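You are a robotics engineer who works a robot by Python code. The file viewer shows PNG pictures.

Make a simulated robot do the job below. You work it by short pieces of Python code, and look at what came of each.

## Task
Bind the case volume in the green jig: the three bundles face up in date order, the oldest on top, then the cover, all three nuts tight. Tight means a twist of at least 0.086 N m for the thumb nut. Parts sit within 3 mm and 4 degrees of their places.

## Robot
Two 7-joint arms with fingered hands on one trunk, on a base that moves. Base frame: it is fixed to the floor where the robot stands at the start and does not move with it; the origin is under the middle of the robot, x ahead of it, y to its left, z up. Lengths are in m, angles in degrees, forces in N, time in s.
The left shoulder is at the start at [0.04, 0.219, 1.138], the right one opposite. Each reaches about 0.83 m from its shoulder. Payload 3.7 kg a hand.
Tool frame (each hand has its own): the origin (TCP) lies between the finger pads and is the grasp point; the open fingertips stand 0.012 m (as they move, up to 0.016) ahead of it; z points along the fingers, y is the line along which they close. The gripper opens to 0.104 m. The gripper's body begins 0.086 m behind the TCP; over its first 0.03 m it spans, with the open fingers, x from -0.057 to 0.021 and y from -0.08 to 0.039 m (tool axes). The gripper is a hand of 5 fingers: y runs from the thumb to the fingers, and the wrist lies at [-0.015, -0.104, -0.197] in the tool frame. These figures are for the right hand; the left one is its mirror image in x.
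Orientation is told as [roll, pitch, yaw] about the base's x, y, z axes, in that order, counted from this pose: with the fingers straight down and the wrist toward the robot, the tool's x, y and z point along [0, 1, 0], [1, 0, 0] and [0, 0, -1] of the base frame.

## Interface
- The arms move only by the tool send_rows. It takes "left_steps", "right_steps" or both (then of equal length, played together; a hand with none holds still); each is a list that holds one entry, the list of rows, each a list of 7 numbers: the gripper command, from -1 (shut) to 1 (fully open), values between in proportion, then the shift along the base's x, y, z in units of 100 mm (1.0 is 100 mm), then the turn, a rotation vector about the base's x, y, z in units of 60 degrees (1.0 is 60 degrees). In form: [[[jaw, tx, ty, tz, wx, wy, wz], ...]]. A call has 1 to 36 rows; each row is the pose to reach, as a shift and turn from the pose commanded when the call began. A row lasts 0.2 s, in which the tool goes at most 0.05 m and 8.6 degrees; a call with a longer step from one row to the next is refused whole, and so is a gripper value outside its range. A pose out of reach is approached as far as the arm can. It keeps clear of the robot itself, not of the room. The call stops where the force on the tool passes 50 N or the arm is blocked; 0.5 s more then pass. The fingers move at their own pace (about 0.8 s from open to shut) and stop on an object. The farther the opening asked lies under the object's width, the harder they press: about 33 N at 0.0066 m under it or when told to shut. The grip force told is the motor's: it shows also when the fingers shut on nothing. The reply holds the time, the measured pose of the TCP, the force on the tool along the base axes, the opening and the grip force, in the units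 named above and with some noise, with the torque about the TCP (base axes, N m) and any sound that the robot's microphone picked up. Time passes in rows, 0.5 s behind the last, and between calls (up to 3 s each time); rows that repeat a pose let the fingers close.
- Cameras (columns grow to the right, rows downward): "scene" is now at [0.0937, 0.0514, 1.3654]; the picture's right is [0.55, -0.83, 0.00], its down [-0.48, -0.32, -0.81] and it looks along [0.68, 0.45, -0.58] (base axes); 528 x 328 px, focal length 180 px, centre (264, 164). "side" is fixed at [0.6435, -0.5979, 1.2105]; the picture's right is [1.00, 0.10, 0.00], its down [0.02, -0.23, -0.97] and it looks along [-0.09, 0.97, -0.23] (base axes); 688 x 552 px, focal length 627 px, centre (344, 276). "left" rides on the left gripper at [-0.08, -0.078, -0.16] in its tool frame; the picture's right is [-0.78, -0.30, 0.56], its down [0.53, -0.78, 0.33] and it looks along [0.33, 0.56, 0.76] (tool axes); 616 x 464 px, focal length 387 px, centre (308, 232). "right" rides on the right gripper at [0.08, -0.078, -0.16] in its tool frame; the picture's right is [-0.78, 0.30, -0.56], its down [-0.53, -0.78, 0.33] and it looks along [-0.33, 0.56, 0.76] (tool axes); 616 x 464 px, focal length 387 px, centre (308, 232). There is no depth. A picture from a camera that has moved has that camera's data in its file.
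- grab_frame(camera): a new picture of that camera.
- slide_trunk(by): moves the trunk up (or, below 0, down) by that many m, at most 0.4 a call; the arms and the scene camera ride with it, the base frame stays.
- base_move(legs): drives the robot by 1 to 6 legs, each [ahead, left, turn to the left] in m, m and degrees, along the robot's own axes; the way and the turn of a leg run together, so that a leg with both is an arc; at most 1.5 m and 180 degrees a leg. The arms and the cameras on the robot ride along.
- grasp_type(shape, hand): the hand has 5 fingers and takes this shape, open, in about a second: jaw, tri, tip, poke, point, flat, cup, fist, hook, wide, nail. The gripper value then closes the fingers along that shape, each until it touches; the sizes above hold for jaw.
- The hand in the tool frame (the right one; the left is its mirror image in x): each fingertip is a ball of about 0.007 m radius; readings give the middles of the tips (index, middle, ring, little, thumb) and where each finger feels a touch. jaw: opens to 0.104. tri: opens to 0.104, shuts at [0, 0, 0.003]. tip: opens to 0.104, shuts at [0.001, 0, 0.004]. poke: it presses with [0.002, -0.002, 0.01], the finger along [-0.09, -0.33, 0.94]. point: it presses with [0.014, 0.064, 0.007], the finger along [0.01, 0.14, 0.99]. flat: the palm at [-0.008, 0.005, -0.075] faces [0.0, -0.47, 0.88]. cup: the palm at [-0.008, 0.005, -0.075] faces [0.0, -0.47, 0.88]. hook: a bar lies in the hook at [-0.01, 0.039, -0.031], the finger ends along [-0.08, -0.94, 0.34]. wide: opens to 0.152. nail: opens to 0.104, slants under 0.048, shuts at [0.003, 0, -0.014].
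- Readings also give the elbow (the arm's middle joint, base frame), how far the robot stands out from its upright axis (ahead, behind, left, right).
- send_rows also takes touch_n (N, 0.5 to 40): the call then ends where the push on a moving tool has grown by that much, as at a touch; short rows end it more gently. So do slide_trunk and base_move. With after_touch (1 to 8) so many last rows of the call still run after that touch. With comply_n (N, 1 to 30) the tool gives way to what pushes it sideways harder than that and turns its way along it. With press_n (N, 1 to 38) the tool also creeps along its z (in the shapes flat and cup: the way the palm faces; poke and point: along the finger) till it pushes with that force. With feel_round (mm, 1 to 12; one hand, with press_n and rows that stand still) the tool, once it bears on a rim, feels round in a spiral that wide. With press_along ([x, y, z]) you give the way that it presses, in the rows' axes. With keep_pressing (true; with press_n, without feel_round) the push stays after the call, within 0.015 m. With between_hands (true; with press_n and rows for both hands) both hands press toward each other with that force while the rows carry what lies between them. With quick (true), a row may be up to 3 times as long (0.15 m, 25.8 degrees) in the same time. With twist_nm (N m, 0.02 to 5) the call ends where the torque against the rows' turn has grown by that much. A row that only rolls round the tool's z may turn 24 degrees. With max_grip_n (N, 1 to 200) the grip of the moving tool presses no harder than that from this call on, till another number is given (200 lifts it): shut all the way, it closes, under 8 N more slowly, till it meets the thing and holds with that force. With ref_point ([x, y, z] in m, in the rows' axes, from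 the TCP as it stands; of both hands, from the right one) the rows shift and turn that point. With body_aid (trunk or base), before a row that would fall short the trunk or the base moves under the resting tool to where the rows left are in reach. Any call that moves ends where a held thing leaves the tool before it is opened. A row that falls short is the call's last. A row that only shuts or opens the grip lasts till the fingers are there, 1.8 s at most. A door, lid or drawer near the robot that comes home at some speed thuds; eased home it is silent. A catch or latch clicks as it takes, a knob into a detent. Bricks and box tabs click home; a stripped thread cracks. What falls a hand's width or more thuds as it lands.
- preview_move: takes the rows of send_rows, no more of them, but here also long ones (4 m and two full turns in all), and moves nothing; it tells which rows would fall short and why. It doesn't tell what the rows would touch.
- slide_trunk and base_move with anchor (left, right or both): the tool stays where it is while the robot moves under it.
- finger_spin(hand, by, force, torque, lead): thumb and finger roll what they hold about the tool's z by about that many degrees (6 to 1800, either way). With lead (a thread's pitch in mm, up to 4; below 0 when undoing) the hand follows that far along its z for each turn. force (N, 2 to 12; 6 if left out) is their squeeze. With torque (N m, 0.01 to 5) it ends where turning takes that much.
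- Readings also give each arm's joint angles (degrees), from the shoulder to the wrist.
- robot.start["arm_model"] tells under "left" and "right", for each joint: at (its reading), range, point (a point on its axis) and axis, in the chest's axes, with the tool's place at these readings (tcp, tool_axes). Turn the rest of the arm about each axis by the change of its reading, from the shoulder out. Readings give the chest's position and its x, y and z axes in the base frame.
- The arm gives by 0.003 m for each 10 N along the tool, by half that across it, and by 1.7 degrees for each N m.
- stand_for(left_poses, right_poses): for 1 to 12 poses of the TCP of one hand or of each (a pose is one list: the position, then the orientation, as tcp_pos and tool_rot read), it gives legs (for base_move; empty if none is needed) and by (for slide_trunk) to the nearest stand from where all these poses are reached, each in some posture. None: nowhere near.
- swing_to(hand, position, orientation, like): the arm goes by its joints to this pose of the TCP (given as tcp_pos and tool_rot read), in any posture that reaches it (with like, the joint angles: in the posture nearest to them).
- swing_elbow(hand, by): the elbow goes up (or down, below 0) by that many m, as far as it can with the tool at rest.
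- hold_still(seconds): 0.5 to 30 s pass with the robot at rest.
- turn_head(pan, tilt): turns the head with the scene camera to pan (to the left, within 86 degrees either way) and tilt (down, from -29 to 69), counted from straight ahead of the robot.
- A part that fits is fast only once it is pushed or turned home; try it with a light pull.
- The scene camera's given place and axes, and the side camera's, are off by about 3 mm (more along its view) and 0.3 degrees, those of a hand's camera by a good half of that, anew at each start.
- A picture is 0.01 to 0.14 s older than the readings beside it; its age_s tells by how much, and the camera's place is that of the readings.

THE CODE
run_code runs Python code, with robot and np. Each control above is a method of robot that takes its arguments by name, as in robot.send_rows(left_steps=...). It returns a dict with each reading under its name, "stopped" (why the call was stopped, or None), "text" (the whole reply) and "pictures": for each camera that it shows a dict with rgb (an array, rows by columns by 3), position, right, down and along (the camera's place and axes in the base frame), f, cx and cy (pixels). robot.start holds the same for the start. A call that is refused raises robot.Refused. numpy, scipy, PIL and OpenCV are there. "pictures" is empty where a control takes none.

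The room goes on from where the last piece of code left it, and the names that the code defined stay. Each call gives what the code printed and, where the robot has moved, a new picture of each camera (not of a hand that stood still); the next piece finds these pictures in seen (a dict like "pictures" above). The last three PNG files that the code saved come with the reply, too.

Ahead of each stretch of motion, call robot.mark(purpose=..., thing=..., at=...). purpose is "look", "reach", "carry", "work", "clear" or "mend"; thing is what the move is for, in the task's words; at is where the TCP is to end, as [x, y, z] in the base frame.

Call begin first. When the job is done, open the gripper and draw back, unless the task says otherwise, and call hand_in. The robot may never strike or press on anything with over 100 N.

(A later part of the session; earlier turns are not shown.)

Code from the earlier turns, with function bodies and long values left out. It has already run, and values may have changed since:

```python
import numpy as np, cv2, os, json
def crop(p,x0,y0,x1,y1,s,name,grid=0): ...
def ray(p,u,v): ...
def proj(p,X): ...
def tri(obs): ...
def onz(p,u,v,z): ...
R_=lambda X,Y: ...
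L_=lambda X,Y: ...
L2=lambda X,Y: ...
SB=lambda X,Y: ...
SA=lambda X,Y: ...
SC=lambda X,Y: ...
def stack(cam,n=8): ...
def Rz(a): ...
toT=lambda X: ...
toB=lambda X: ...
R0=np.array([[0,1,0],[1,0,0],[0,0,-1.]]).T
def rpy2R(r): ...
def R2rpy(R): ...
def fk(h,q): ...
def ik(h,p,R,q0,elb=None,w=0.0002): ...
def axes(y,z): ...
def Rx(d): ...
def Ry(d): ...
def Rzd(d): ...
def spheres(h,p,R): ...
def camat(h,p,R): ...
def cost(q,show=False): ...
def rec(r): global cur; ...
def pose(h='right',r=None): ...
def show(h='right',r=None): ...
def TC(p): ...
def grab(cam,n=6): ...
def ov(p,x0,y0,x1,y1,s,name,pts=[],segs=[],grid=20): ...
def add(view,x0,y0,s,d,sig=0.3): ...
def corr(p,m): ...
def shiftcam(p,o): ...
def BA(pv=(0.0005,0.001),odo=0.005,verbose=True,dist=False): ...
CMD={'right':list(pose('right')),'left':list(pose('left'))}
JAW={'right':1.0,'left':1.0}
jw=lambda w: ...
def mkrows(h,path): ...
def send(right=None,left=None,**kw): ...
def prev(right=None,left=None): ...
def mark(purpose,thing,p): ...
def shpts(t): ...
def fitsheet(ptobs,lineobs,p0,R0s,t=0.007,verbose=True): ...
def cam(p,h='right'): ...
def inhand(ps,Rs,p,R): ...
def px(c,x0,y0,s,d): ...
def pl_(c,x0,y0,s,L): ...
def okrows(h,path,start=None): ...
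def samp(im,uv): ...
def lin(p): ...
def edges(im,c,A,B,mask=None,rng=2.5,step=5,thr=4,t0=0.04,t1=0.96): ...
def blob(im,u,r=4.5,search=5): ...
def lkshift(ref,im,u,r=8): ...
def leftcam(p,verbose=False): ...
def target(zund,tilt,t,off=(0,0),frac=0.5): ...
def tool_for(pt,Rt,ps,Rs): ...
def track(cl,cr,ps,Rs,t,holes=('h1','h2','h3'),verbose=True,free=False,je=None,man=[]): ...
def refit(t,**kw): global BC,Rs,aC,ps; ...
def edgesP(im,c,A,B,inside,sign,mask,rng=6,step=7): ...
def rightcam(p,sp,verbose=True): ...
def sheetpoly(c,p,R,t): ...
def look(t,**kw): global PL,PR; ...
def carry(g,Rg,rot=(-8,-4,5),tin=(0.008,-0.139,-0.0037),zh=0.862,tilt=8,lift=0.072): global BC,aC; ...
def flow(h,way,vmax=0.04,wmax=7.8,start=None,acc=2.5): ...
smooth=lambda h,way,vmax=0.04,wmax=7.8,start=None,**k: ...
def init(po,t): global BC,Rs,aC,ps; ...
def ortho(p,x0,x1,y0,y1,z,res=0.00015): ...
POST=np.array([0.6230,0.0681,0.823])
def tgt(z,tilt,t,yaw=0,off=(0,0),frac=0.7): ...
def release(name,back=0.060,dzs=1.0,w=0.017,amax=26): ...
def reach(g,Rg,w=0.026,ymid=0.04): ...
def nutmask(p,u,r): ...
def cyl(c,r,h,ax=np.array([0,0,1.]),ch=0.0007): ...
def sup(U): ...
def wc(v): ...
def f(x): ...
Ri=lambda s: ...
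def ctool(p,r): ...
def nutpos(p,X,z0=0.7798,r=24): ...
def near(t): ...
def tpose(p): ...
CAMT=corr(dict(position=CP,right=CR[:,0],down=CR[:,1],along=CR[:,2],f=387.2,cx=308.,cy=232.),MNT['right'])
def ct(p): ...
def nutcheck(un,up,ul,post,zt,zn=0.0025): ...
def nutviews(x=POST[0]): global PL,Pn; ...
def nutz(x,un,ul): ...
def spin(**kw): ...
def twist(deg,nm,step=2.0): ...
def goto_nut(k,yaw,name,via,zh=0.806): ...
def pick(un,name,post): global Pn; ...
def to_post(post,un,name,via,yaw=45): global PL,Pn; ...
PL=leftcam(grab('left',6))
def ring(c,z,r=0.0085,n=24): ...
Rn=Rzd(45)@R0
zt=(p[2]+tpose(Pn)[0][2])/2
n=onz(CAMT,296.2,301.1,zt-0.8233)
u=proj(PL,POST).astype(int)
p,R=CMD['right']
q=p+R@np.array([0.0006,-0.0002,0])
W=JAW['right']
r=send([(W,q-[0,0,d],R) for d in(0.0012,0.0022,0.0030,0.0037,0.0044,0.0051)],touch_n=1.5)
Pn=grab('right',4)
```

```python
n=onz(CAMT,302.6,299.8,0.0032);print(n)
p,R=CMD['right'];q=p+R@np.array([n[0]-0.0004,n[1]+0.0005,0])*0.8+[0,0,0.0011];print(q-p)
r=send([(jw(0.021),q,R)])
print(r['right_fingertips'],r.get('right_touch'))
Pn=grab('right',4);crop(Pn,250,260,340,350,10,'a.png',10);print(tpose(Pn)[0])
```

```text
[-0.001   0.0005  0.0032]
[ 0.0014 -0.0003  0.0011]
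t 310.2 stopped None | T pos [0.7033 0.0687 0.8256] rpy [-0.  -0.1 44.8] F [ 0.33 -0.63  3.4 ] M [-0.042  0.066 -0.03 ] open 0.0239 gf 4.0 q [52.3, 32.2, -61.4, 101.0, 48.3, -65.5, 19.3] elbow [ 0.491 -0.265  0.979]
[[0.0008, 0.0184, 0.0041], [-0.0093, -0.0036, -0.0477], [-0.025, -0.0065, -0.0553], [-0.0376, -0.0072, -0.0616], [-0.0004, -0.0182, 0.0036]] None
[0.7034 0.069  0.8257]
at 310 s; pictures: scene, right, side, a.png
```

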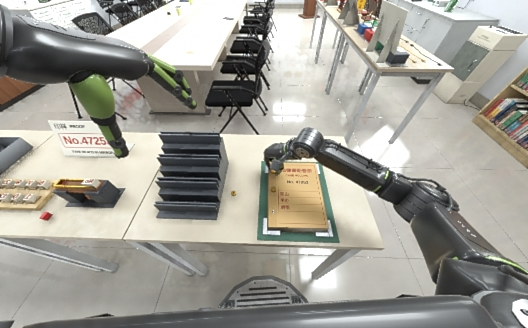

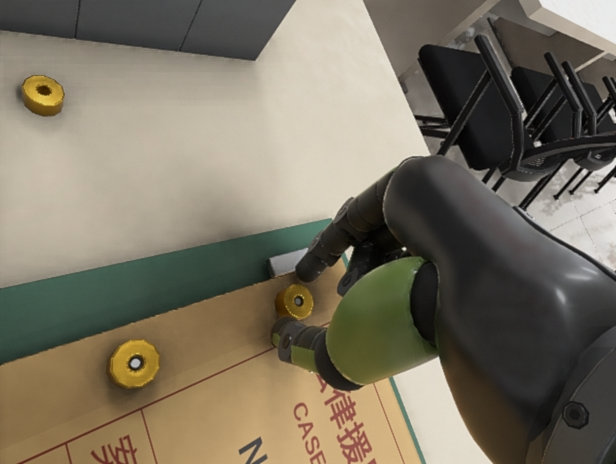

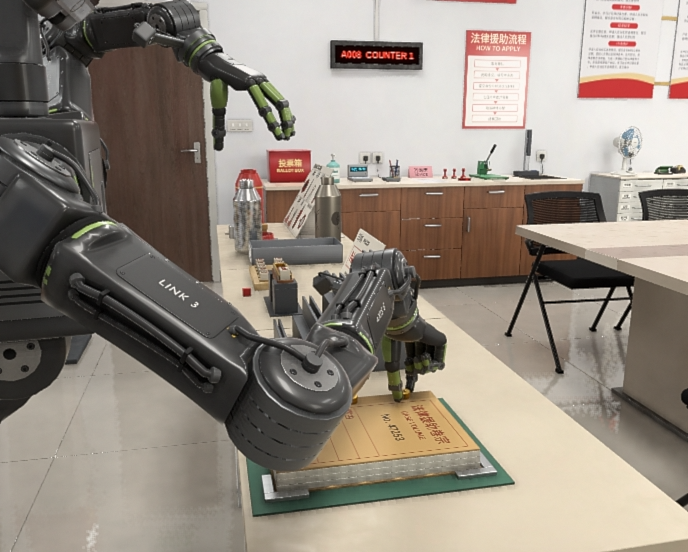

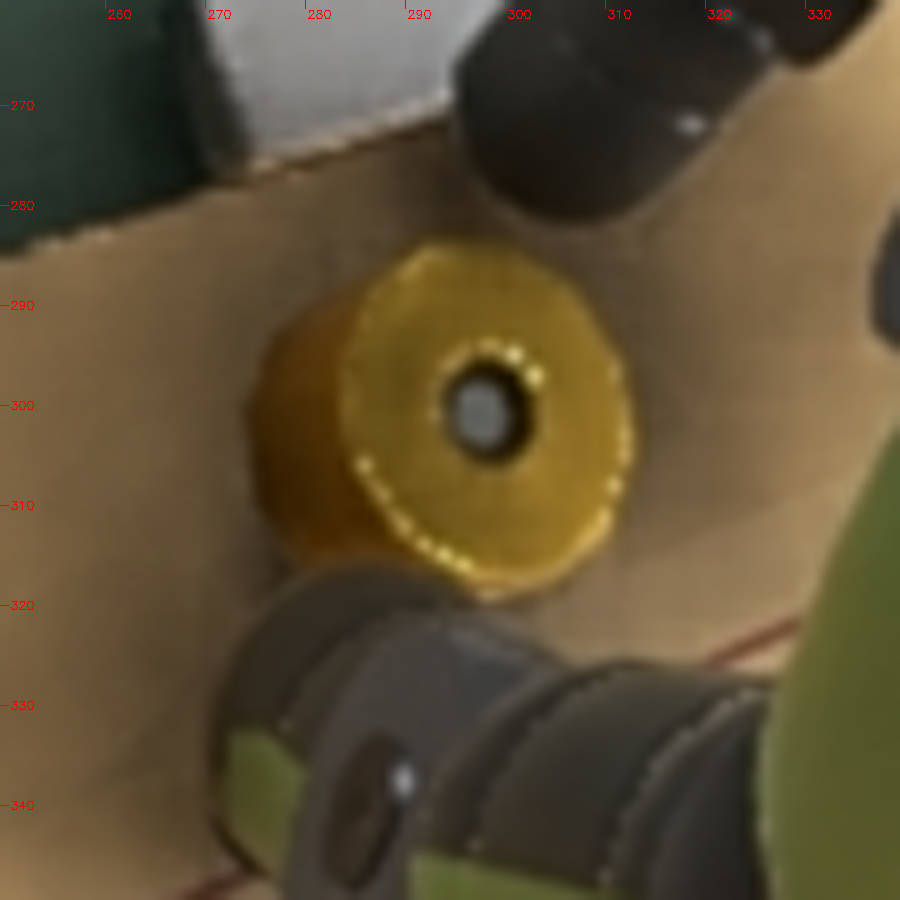

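```python
p,R=CMD['right']
r=send([(jw(0.021),p+[-0.0002,0.0002,0.0009],R)])
mark('work','second thumb nut: run it to its seat',pose()[0])
r=spin(by=315,force=7,torque=0.04)
print(r['right_fingertips'],r.get('right_touch'))
nutviews(0.7023);print(tpose(Pn)[0])
```

```text
t 311.6 stopped None | T pos [0.7028 0.0702 0.8265] rpy [ 0.1 -0.2 44.8] F [0.18 0.57 0.2 ] M [-0.006 -0.019 -0.01 ] open 0.019 gf 1.0 q [52.3, 32.2, -61.4, 101.3, 48.2, -65.7, 19.6] elbow [ 0.491 -0.265  0.979]
t 317.1 stopped the twist at the wrist rose to the torque asked for | T pos [0.7032 0.0691 0.8265] rpy [ 0.  -0.2 44.8] F [-0.2   0.69  0.1 ] M [ 0.015  0.016 -0.02 ] open 0.0249 gf 0.0 q [52.3, 32.2, -61.3, 101.2, 48.2, -65.6, 19.5] elbow [ 0.492 -0.268  0.978]
right_opening: 0.0249
right_gripper_force: 0.0
right_shape: tip
right_fingertips: [[0.0011, 0.0162, 0.0045], [-0.0075, -0.0029, -0.0512], [-0.0247, -0.0071, -0.058], [-0.0366, -0.0074, -0.0646], [0.001, -0.0209, 0.0019]]

head pan, tilt: [-3.1, 50.0]
fingers rolled: 27.0
strokes: 1
stopped: the twist at the wrist rose to the torque asked for
[[0.0011, 0.0162, 0.0045], [-0.0075, -0.0029, -0.0512], [-0.0247, -0.0071, -0.058], [-0.0366, -0.0074, -0.0646], [0.001, -0.0209, 0.0019]] None
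[0.7037 0.0702 0.827 ]
at 317 s; pictures: scene, side, a.png, b.png, c.png
```

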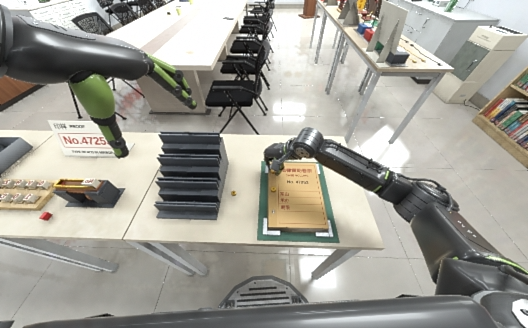

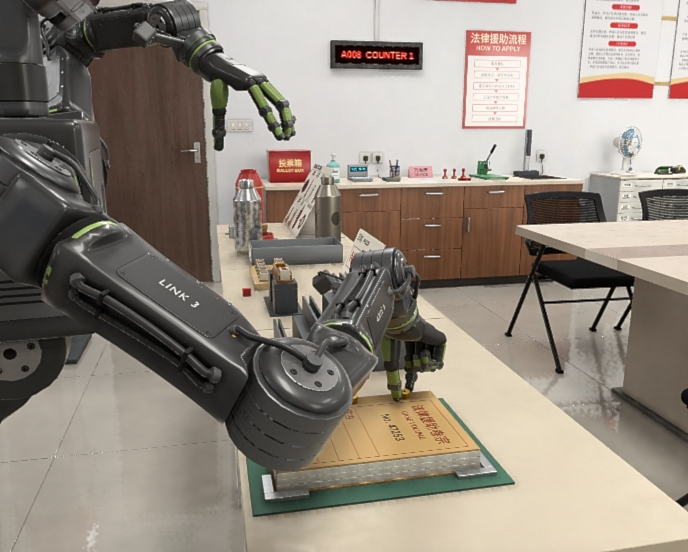

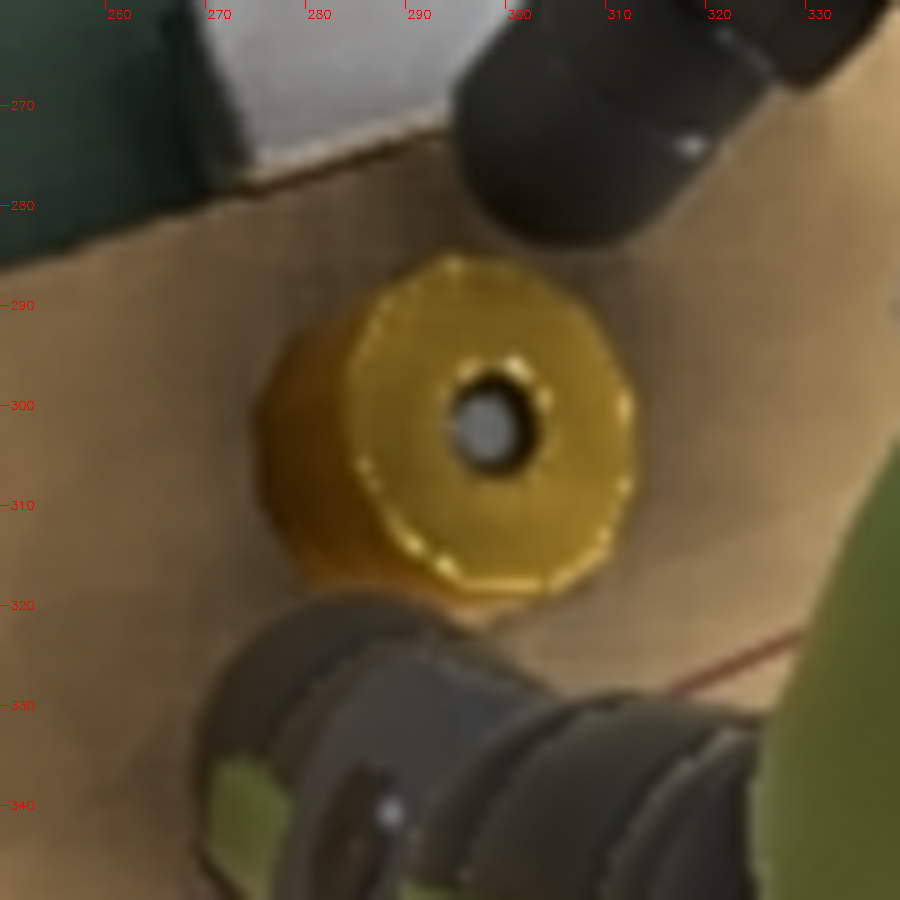

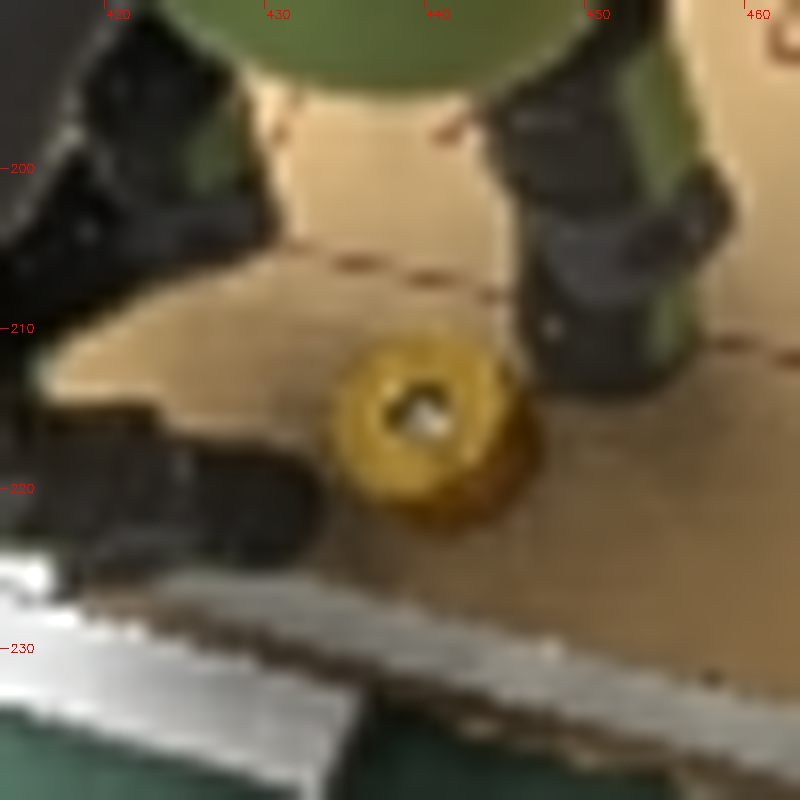

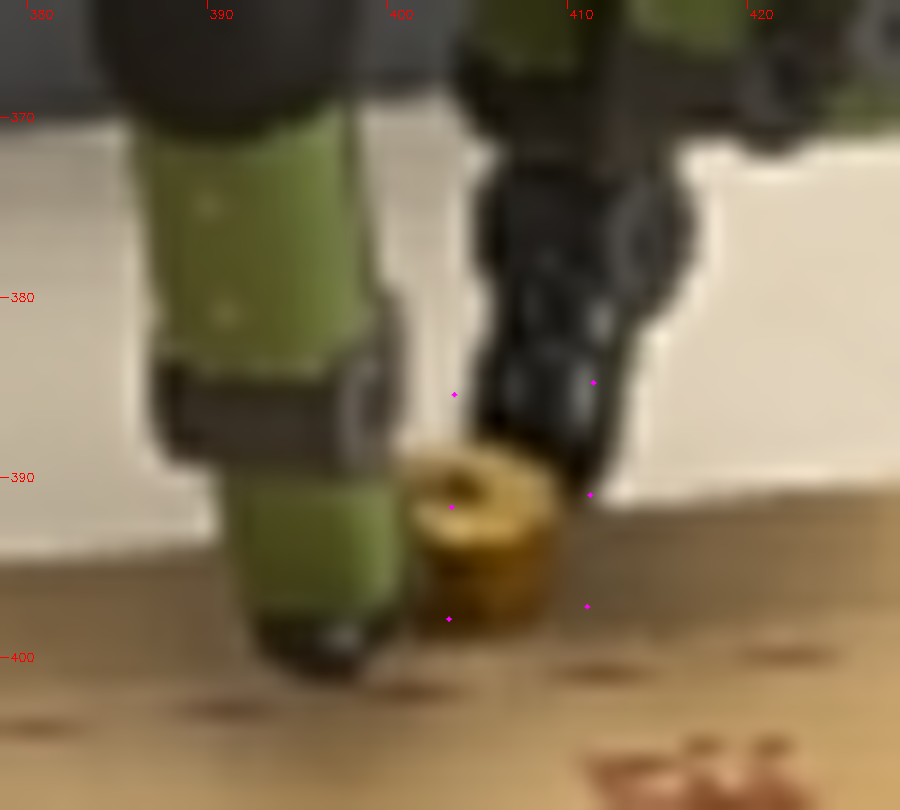

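```python
n=onz(CAMT,298.9,302.0,0.0035);print(n)
p,R=CMD['right']
mark('work','second thumb nut: tighten it',p)
r=send([(-1,p,R)],max_grip_n=18);print(r['right_fingertips'],r.get('right_touch'))
Pn=grab('right',3);crop(Pn,250,260,340,350,10,'a.png',10)
if r['right_opening']>0.005 and r['right_gripper_force']>15:
    r=twist(70,0.12)
    nutviews(0.7023)
```

```text
[ 0.0004 -0.0015  0.0035]
t 318.4 stopped None | T pos [0.701  0.0696 0.8254] rpy [ 0.1 -0.3 44.8] F [-2.75  1.27  0.5 ] M [ 0.058 -0.049  0.04 ] open 0.0049 gf 17.8 q [52.2, 32.2, -61.4, 101.3, 48.2, -65.6, 19.5] elbow [ 0.491 -0.264  0.975]
[[0.0018, 0.006, 0.0038], [-0.0089, -0.0041, -0.0532], [-0.025, -0.007, -0.0619], [-0.0354, -0.008, -0.0659], [-0.0007, -0.0111, 0.002]] [[-0.0001, 0.0069, 0.0055], None, None, None, [-0.0021, -0.0088, 0.0015]]
at 318 s; pictures: scene, right, side, a.png
```

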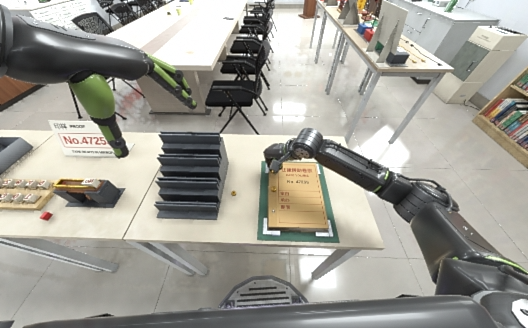

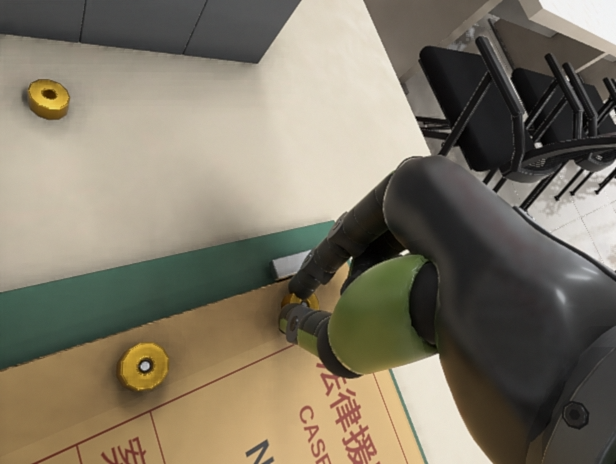

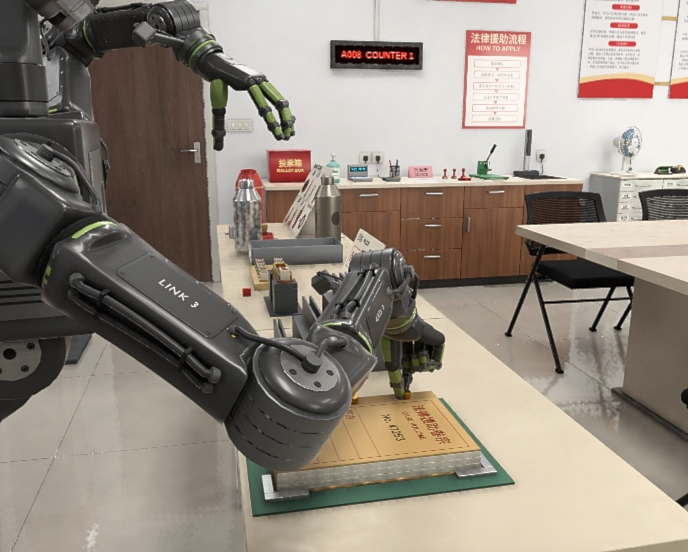

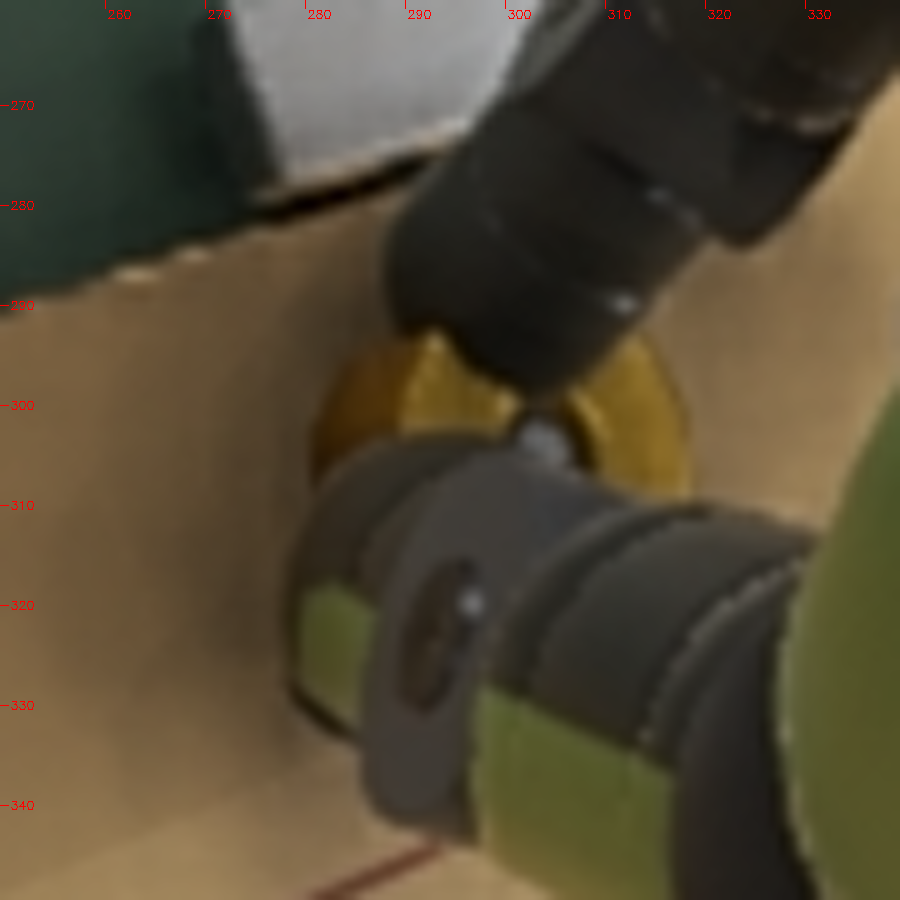

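```python
n=onz(CAMT,304.2,304.2,0.0025);print(n);print(tpose(Pn)[0],CMD['right'][0])
nutviews(0.7023)
```

```text
[-0.0024 -0.0015  0.0025]
[0.7013 0.0705 0.8254] [0.7032 0.0691 0.8265]
at 318 s; pictures: a.png, b.png, c.png
```

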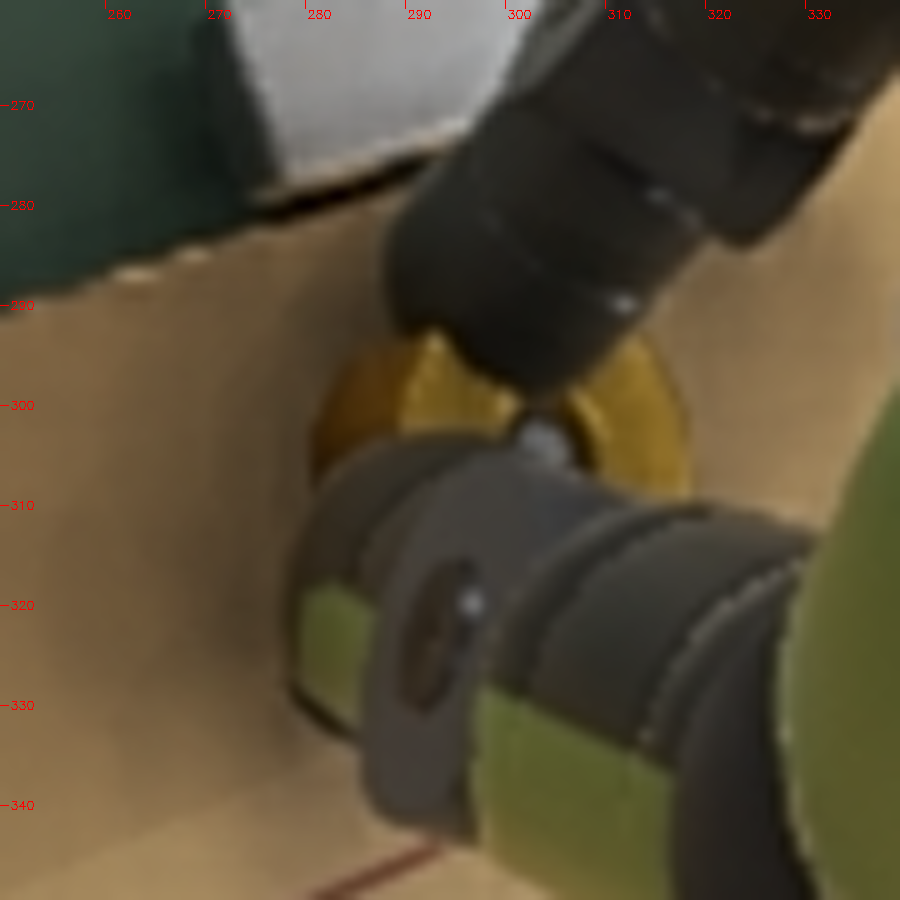

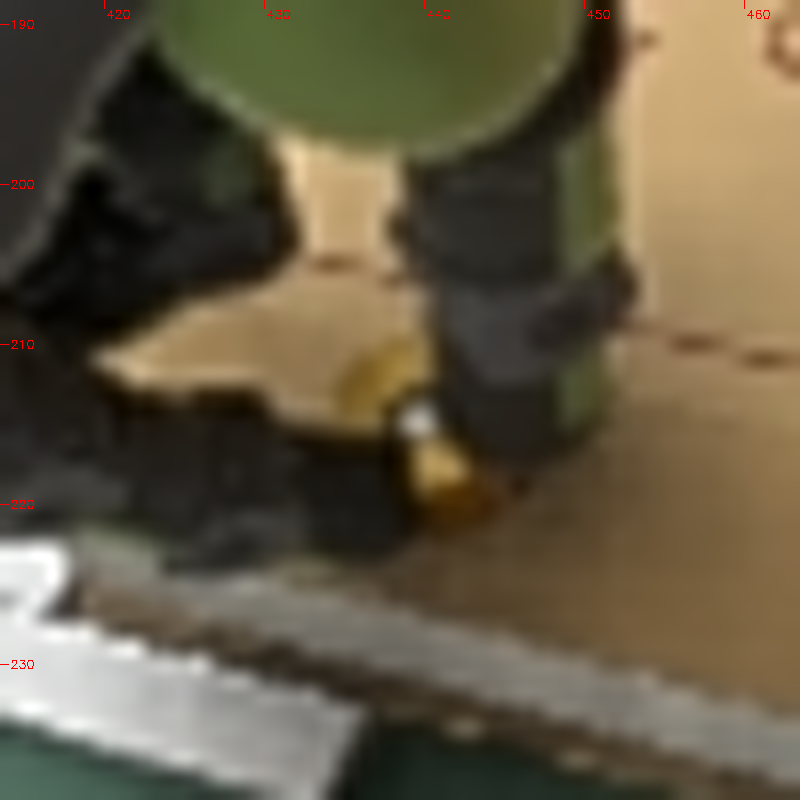

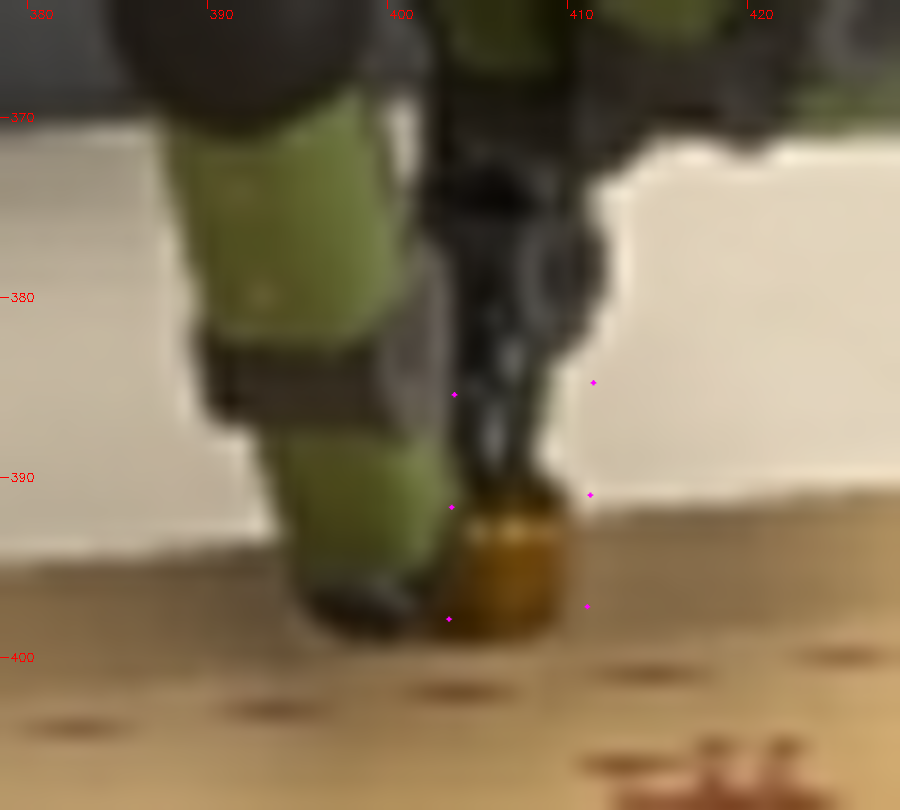

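```python
p,R=CMD['right'];sh=R@np.array([-0.0018,-0.0007,0])
r=send([(-1,p+sh*min(1,(i+1)/2),Rzd(-2.0*(i+1))@R) for i in range(35)],twist_nm=0.12)
print(r['right_fingertips'],r.get('right_touch'));print(r['text'][r['text'].find('head pan'):])
nutviews(0.7023)
```

```text
t 325.8 stopped None | T pos [0.7051 0.0766 0.8282] rpy [  0.5  -0.2 -24.5] F [ 6.36 14.04  0.9 ] M [0.066 0.042 0.05 ] open 0.0029 gf 17.8 q [48.1, 11.8, -59.1, 97.4, 9.5, -109.0, 82.4] elbow [ 0.497 -0.16   0.937]
[[0.0046, 0.0, 0.0017], [-0.0087, -0.0019, -0.0584], [-0.0249, -0.0044, -0.0653], [-0.0362, -0.0055, -0.0706], [-0.011, -0.0036, 0.0]] [[-0.0005, 0.0045, 0.0056], None, None, None, [-0.0108, -0.0053, 0.0072]]
head pan, tilt: [-3.1, 50.0]
at 326 s; pictures: scene, right, side, a.png, b.png, c.png
```

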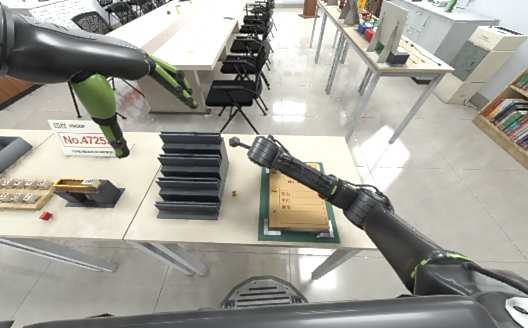

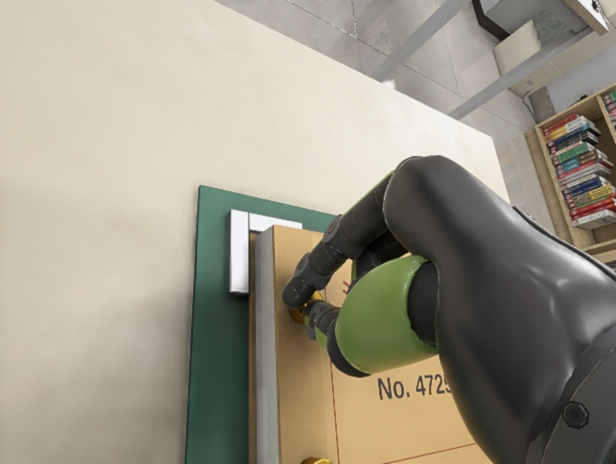

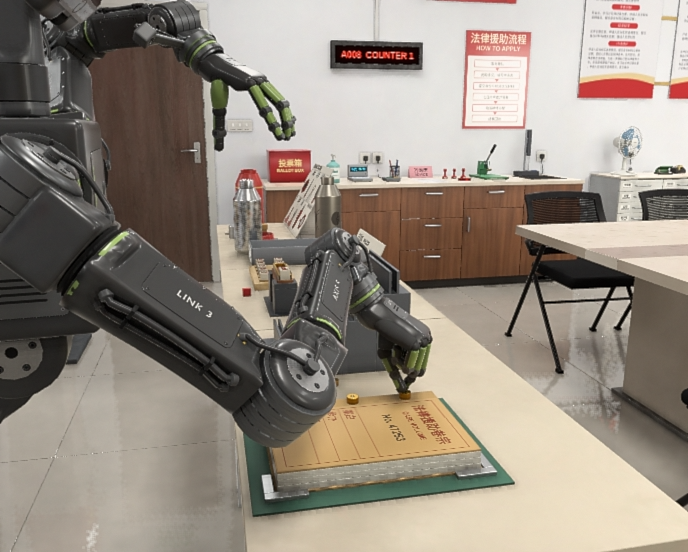

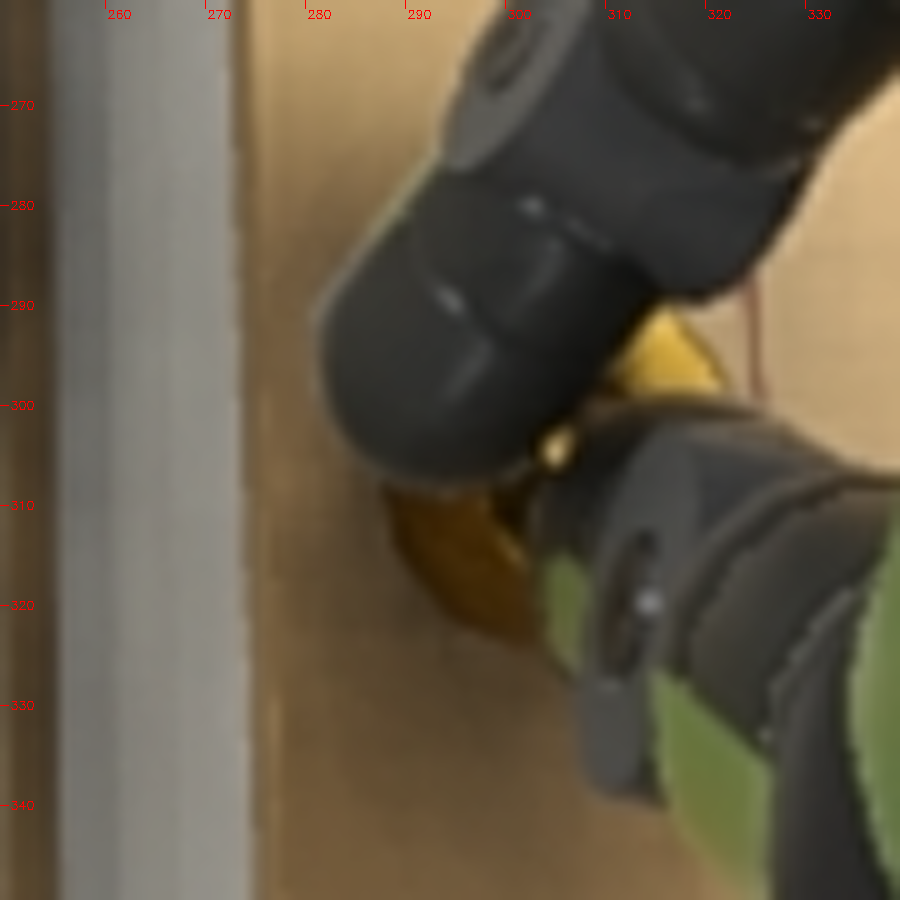

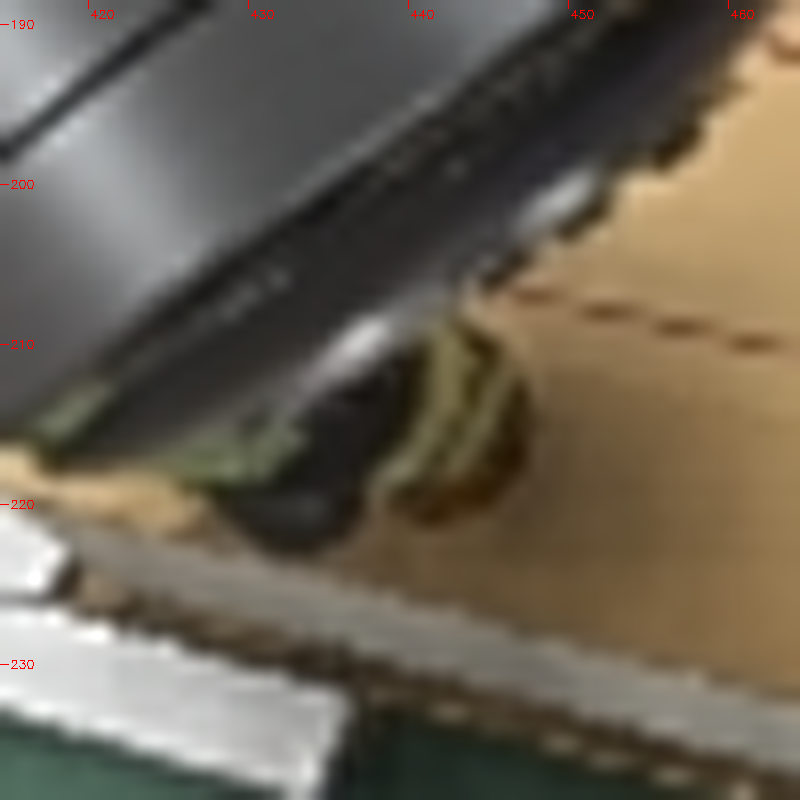

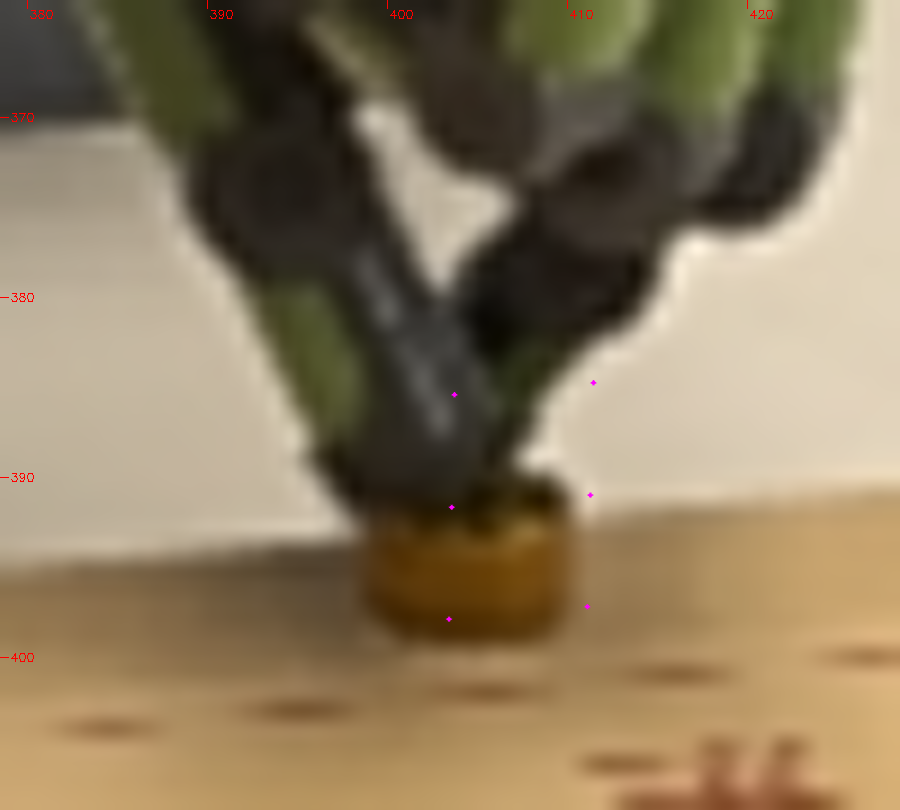

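```python
p,R=CMD['right'];print(p)
mark('mend','second thumb nut: let go after the tips slipped',p+[0,0,0.003])
r=send([(jw(0.03),p+[0,0,0.001],R),(jw(0.03),p+[0,0,0.003],R)])
print(r['right_fingertips'],r.get('right_touch'));print(r['text'][r['text'].find('right joints allow'):])
nutviews(0.7023)
```

```text
[0.7039 0.0674 0.8265]
t 326.6 stopped None | T pos [0.699  0.0797 0.8311] rpy [  0.6   0.3 -24.1] F [-3.21 19.96 -1.8 ] M [0.113 0.028 0.16 ] open 0.0248 gf 0.1 q [48.0, 11.8, -59.0, 98.1, 9.9, -109.4, 82.3] elbow [ 0.497 -0.16   0.937]
[[0.0043, 0.0095, -0.0004], [-0.0085, -0.0033, -0.0468], [-0.0261, -0.0065, -0.0581], [-0.0382, -0.0082, -0.0647], [0.0007, -0.0258, 0.0024]] [[-0.0012, 0.0087, 0.0066], None, None, None, None]
right joints allow a turn about the tool's z of: [10.0, -240.0]
trunk travel left (down, up): [-0.377, 0.094]
robot x, y, heading: [0.1594, 0.1385, 22.1]
stands out: [0.547, 0.359, 0.532, 0.33]
chest position: [0.1579, 0.144, 1.1399]
chest axes: [[0.9256, 0.3786, -0.0005], [-0.3786, 0.9256, -0.0042], [-0.0011, 0.0041, 1.0]]
head pan, tilt: [-3.1, 50.0]
at 327 s; pictures: scene, right, side, a.png, b.png, c.png
```

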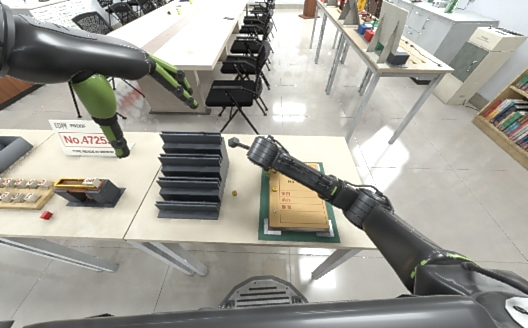

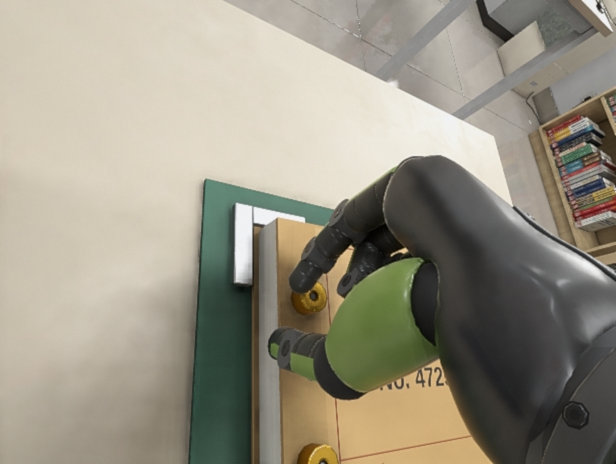

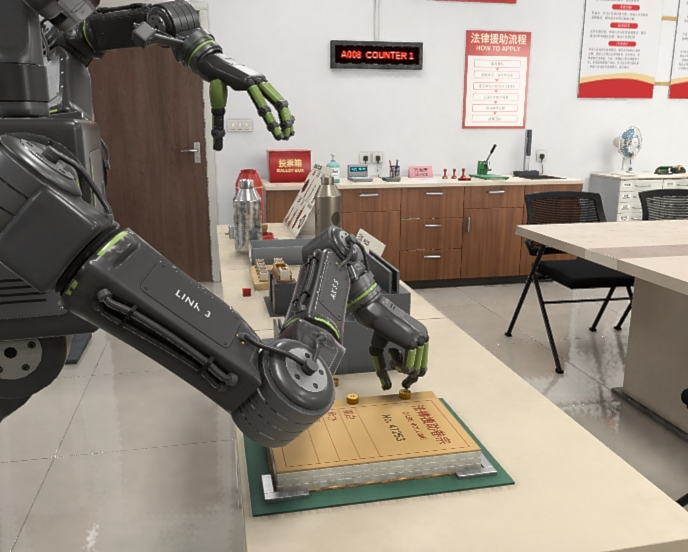

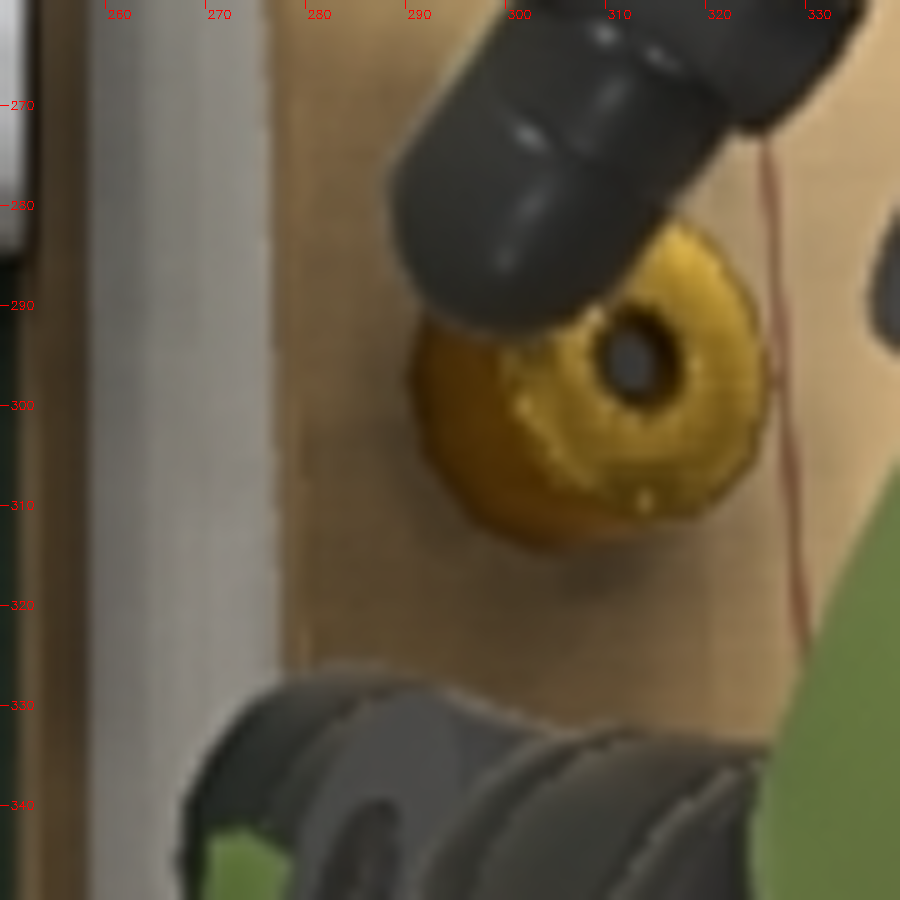

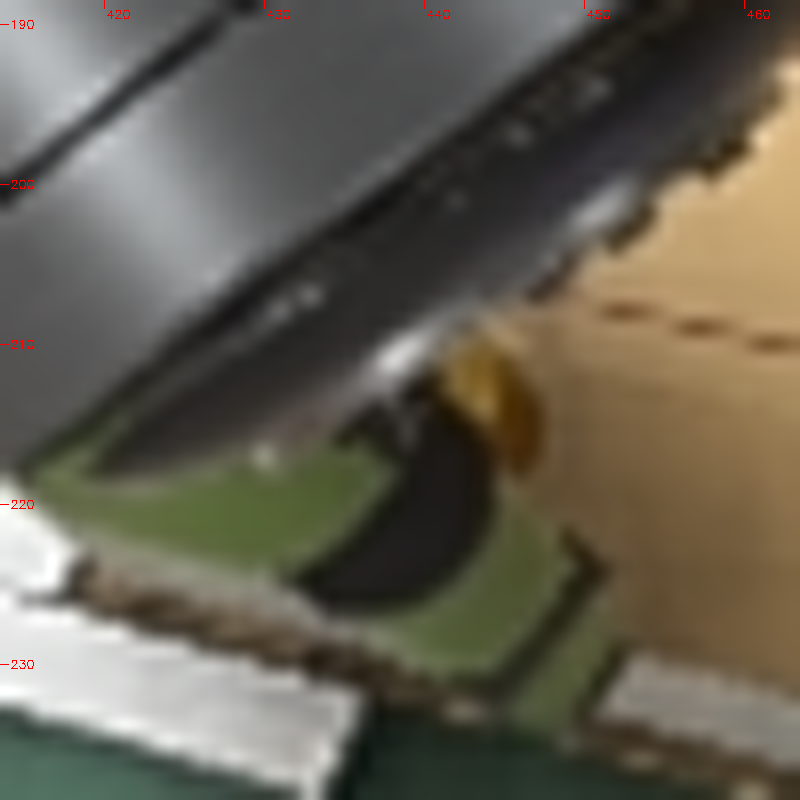

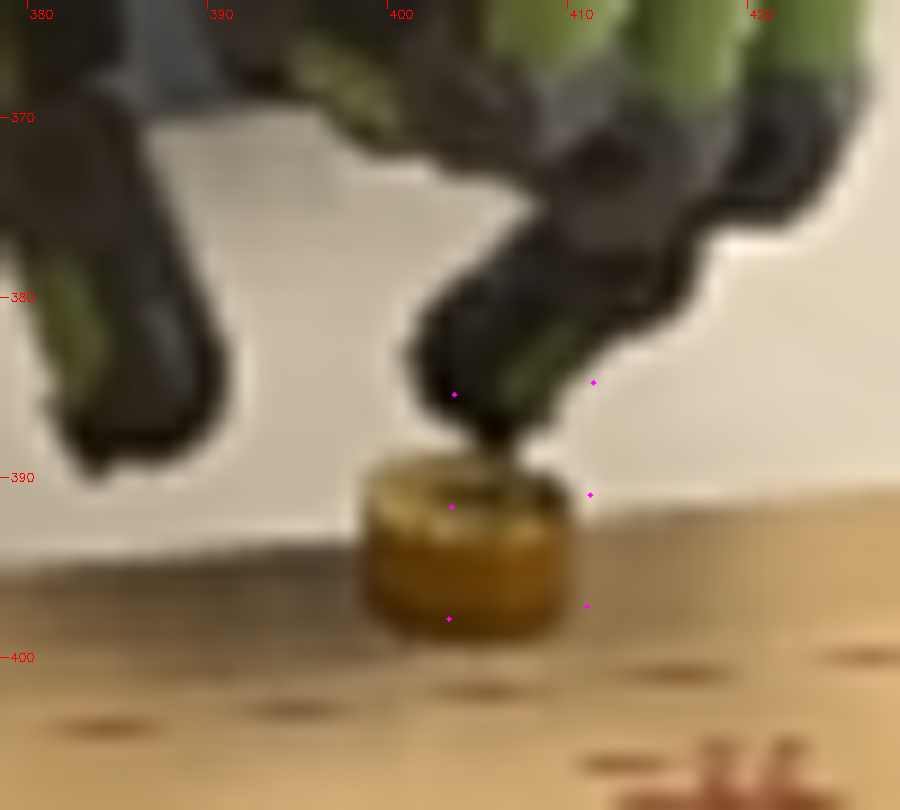

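```python
p,R=CMD['right'];W=jw(0.03)
mark('mend','second thumb nut: free the fingertip',p+[-0.002,0.014,0.012])
r=send([(W,p+[-0.001,0.006,0],R),(W,p+[-0.002,0.012,0],R),(W,p+[-0.002,0.0145,0.002],R),(W,p+[-0.002,0.0145,0.008],R),(W,p+[-0.002,0.014,0.012],R)])
print(r['right_fingertips'],r.get('right_touch'));print(r['text'][r['text'].find('right joints allow'):])
nutviews(0.7023)
```

```text
t 328.6 stopped None | T pos [0.7012 0.083  0.8413] rpy [ -0.2  -0.3 -25.1] F [ 0.41 -0.02  0.1 ] M [-0.035 -0.01  -0.01 ] open 0.0302 gf 0.0 q [49.9, 10.2, -59.8, 96.9, 10.3, -111.7, 83.0] elbow [ 0.505 -0.149  0.946]
[[-0.0002, 0.022, 0.0041], [-0.0085, -0.0033, -0.0468], [-0.0249, -0.0069, -0.0558], [-0.0366, -0.0075, -0.0616], [-0.0003, -0.023, 0.0029]] None
right joints allow a turn about the tool's z of: [90.0, -240.0]
trunk travel left (down, up): [-0.377, 0.094]
robot x, y, heading: [0.1596, 0.1385, 22.1]
stands out: [0.55, 0.358, 0.53, 0.323]
chest position: [0.1619, 0.1409, 1.1403]
chest axes: [[0.9258, 0.3781, -0.001], [-0.3781, 0.9258, -0.0011], [0.0005, 0.0014, 1.0]]
head pan, tilt: [-3.1, 50.0]
at 329 s; pictures: scene, right, side, a.png, b.png, c.png
```

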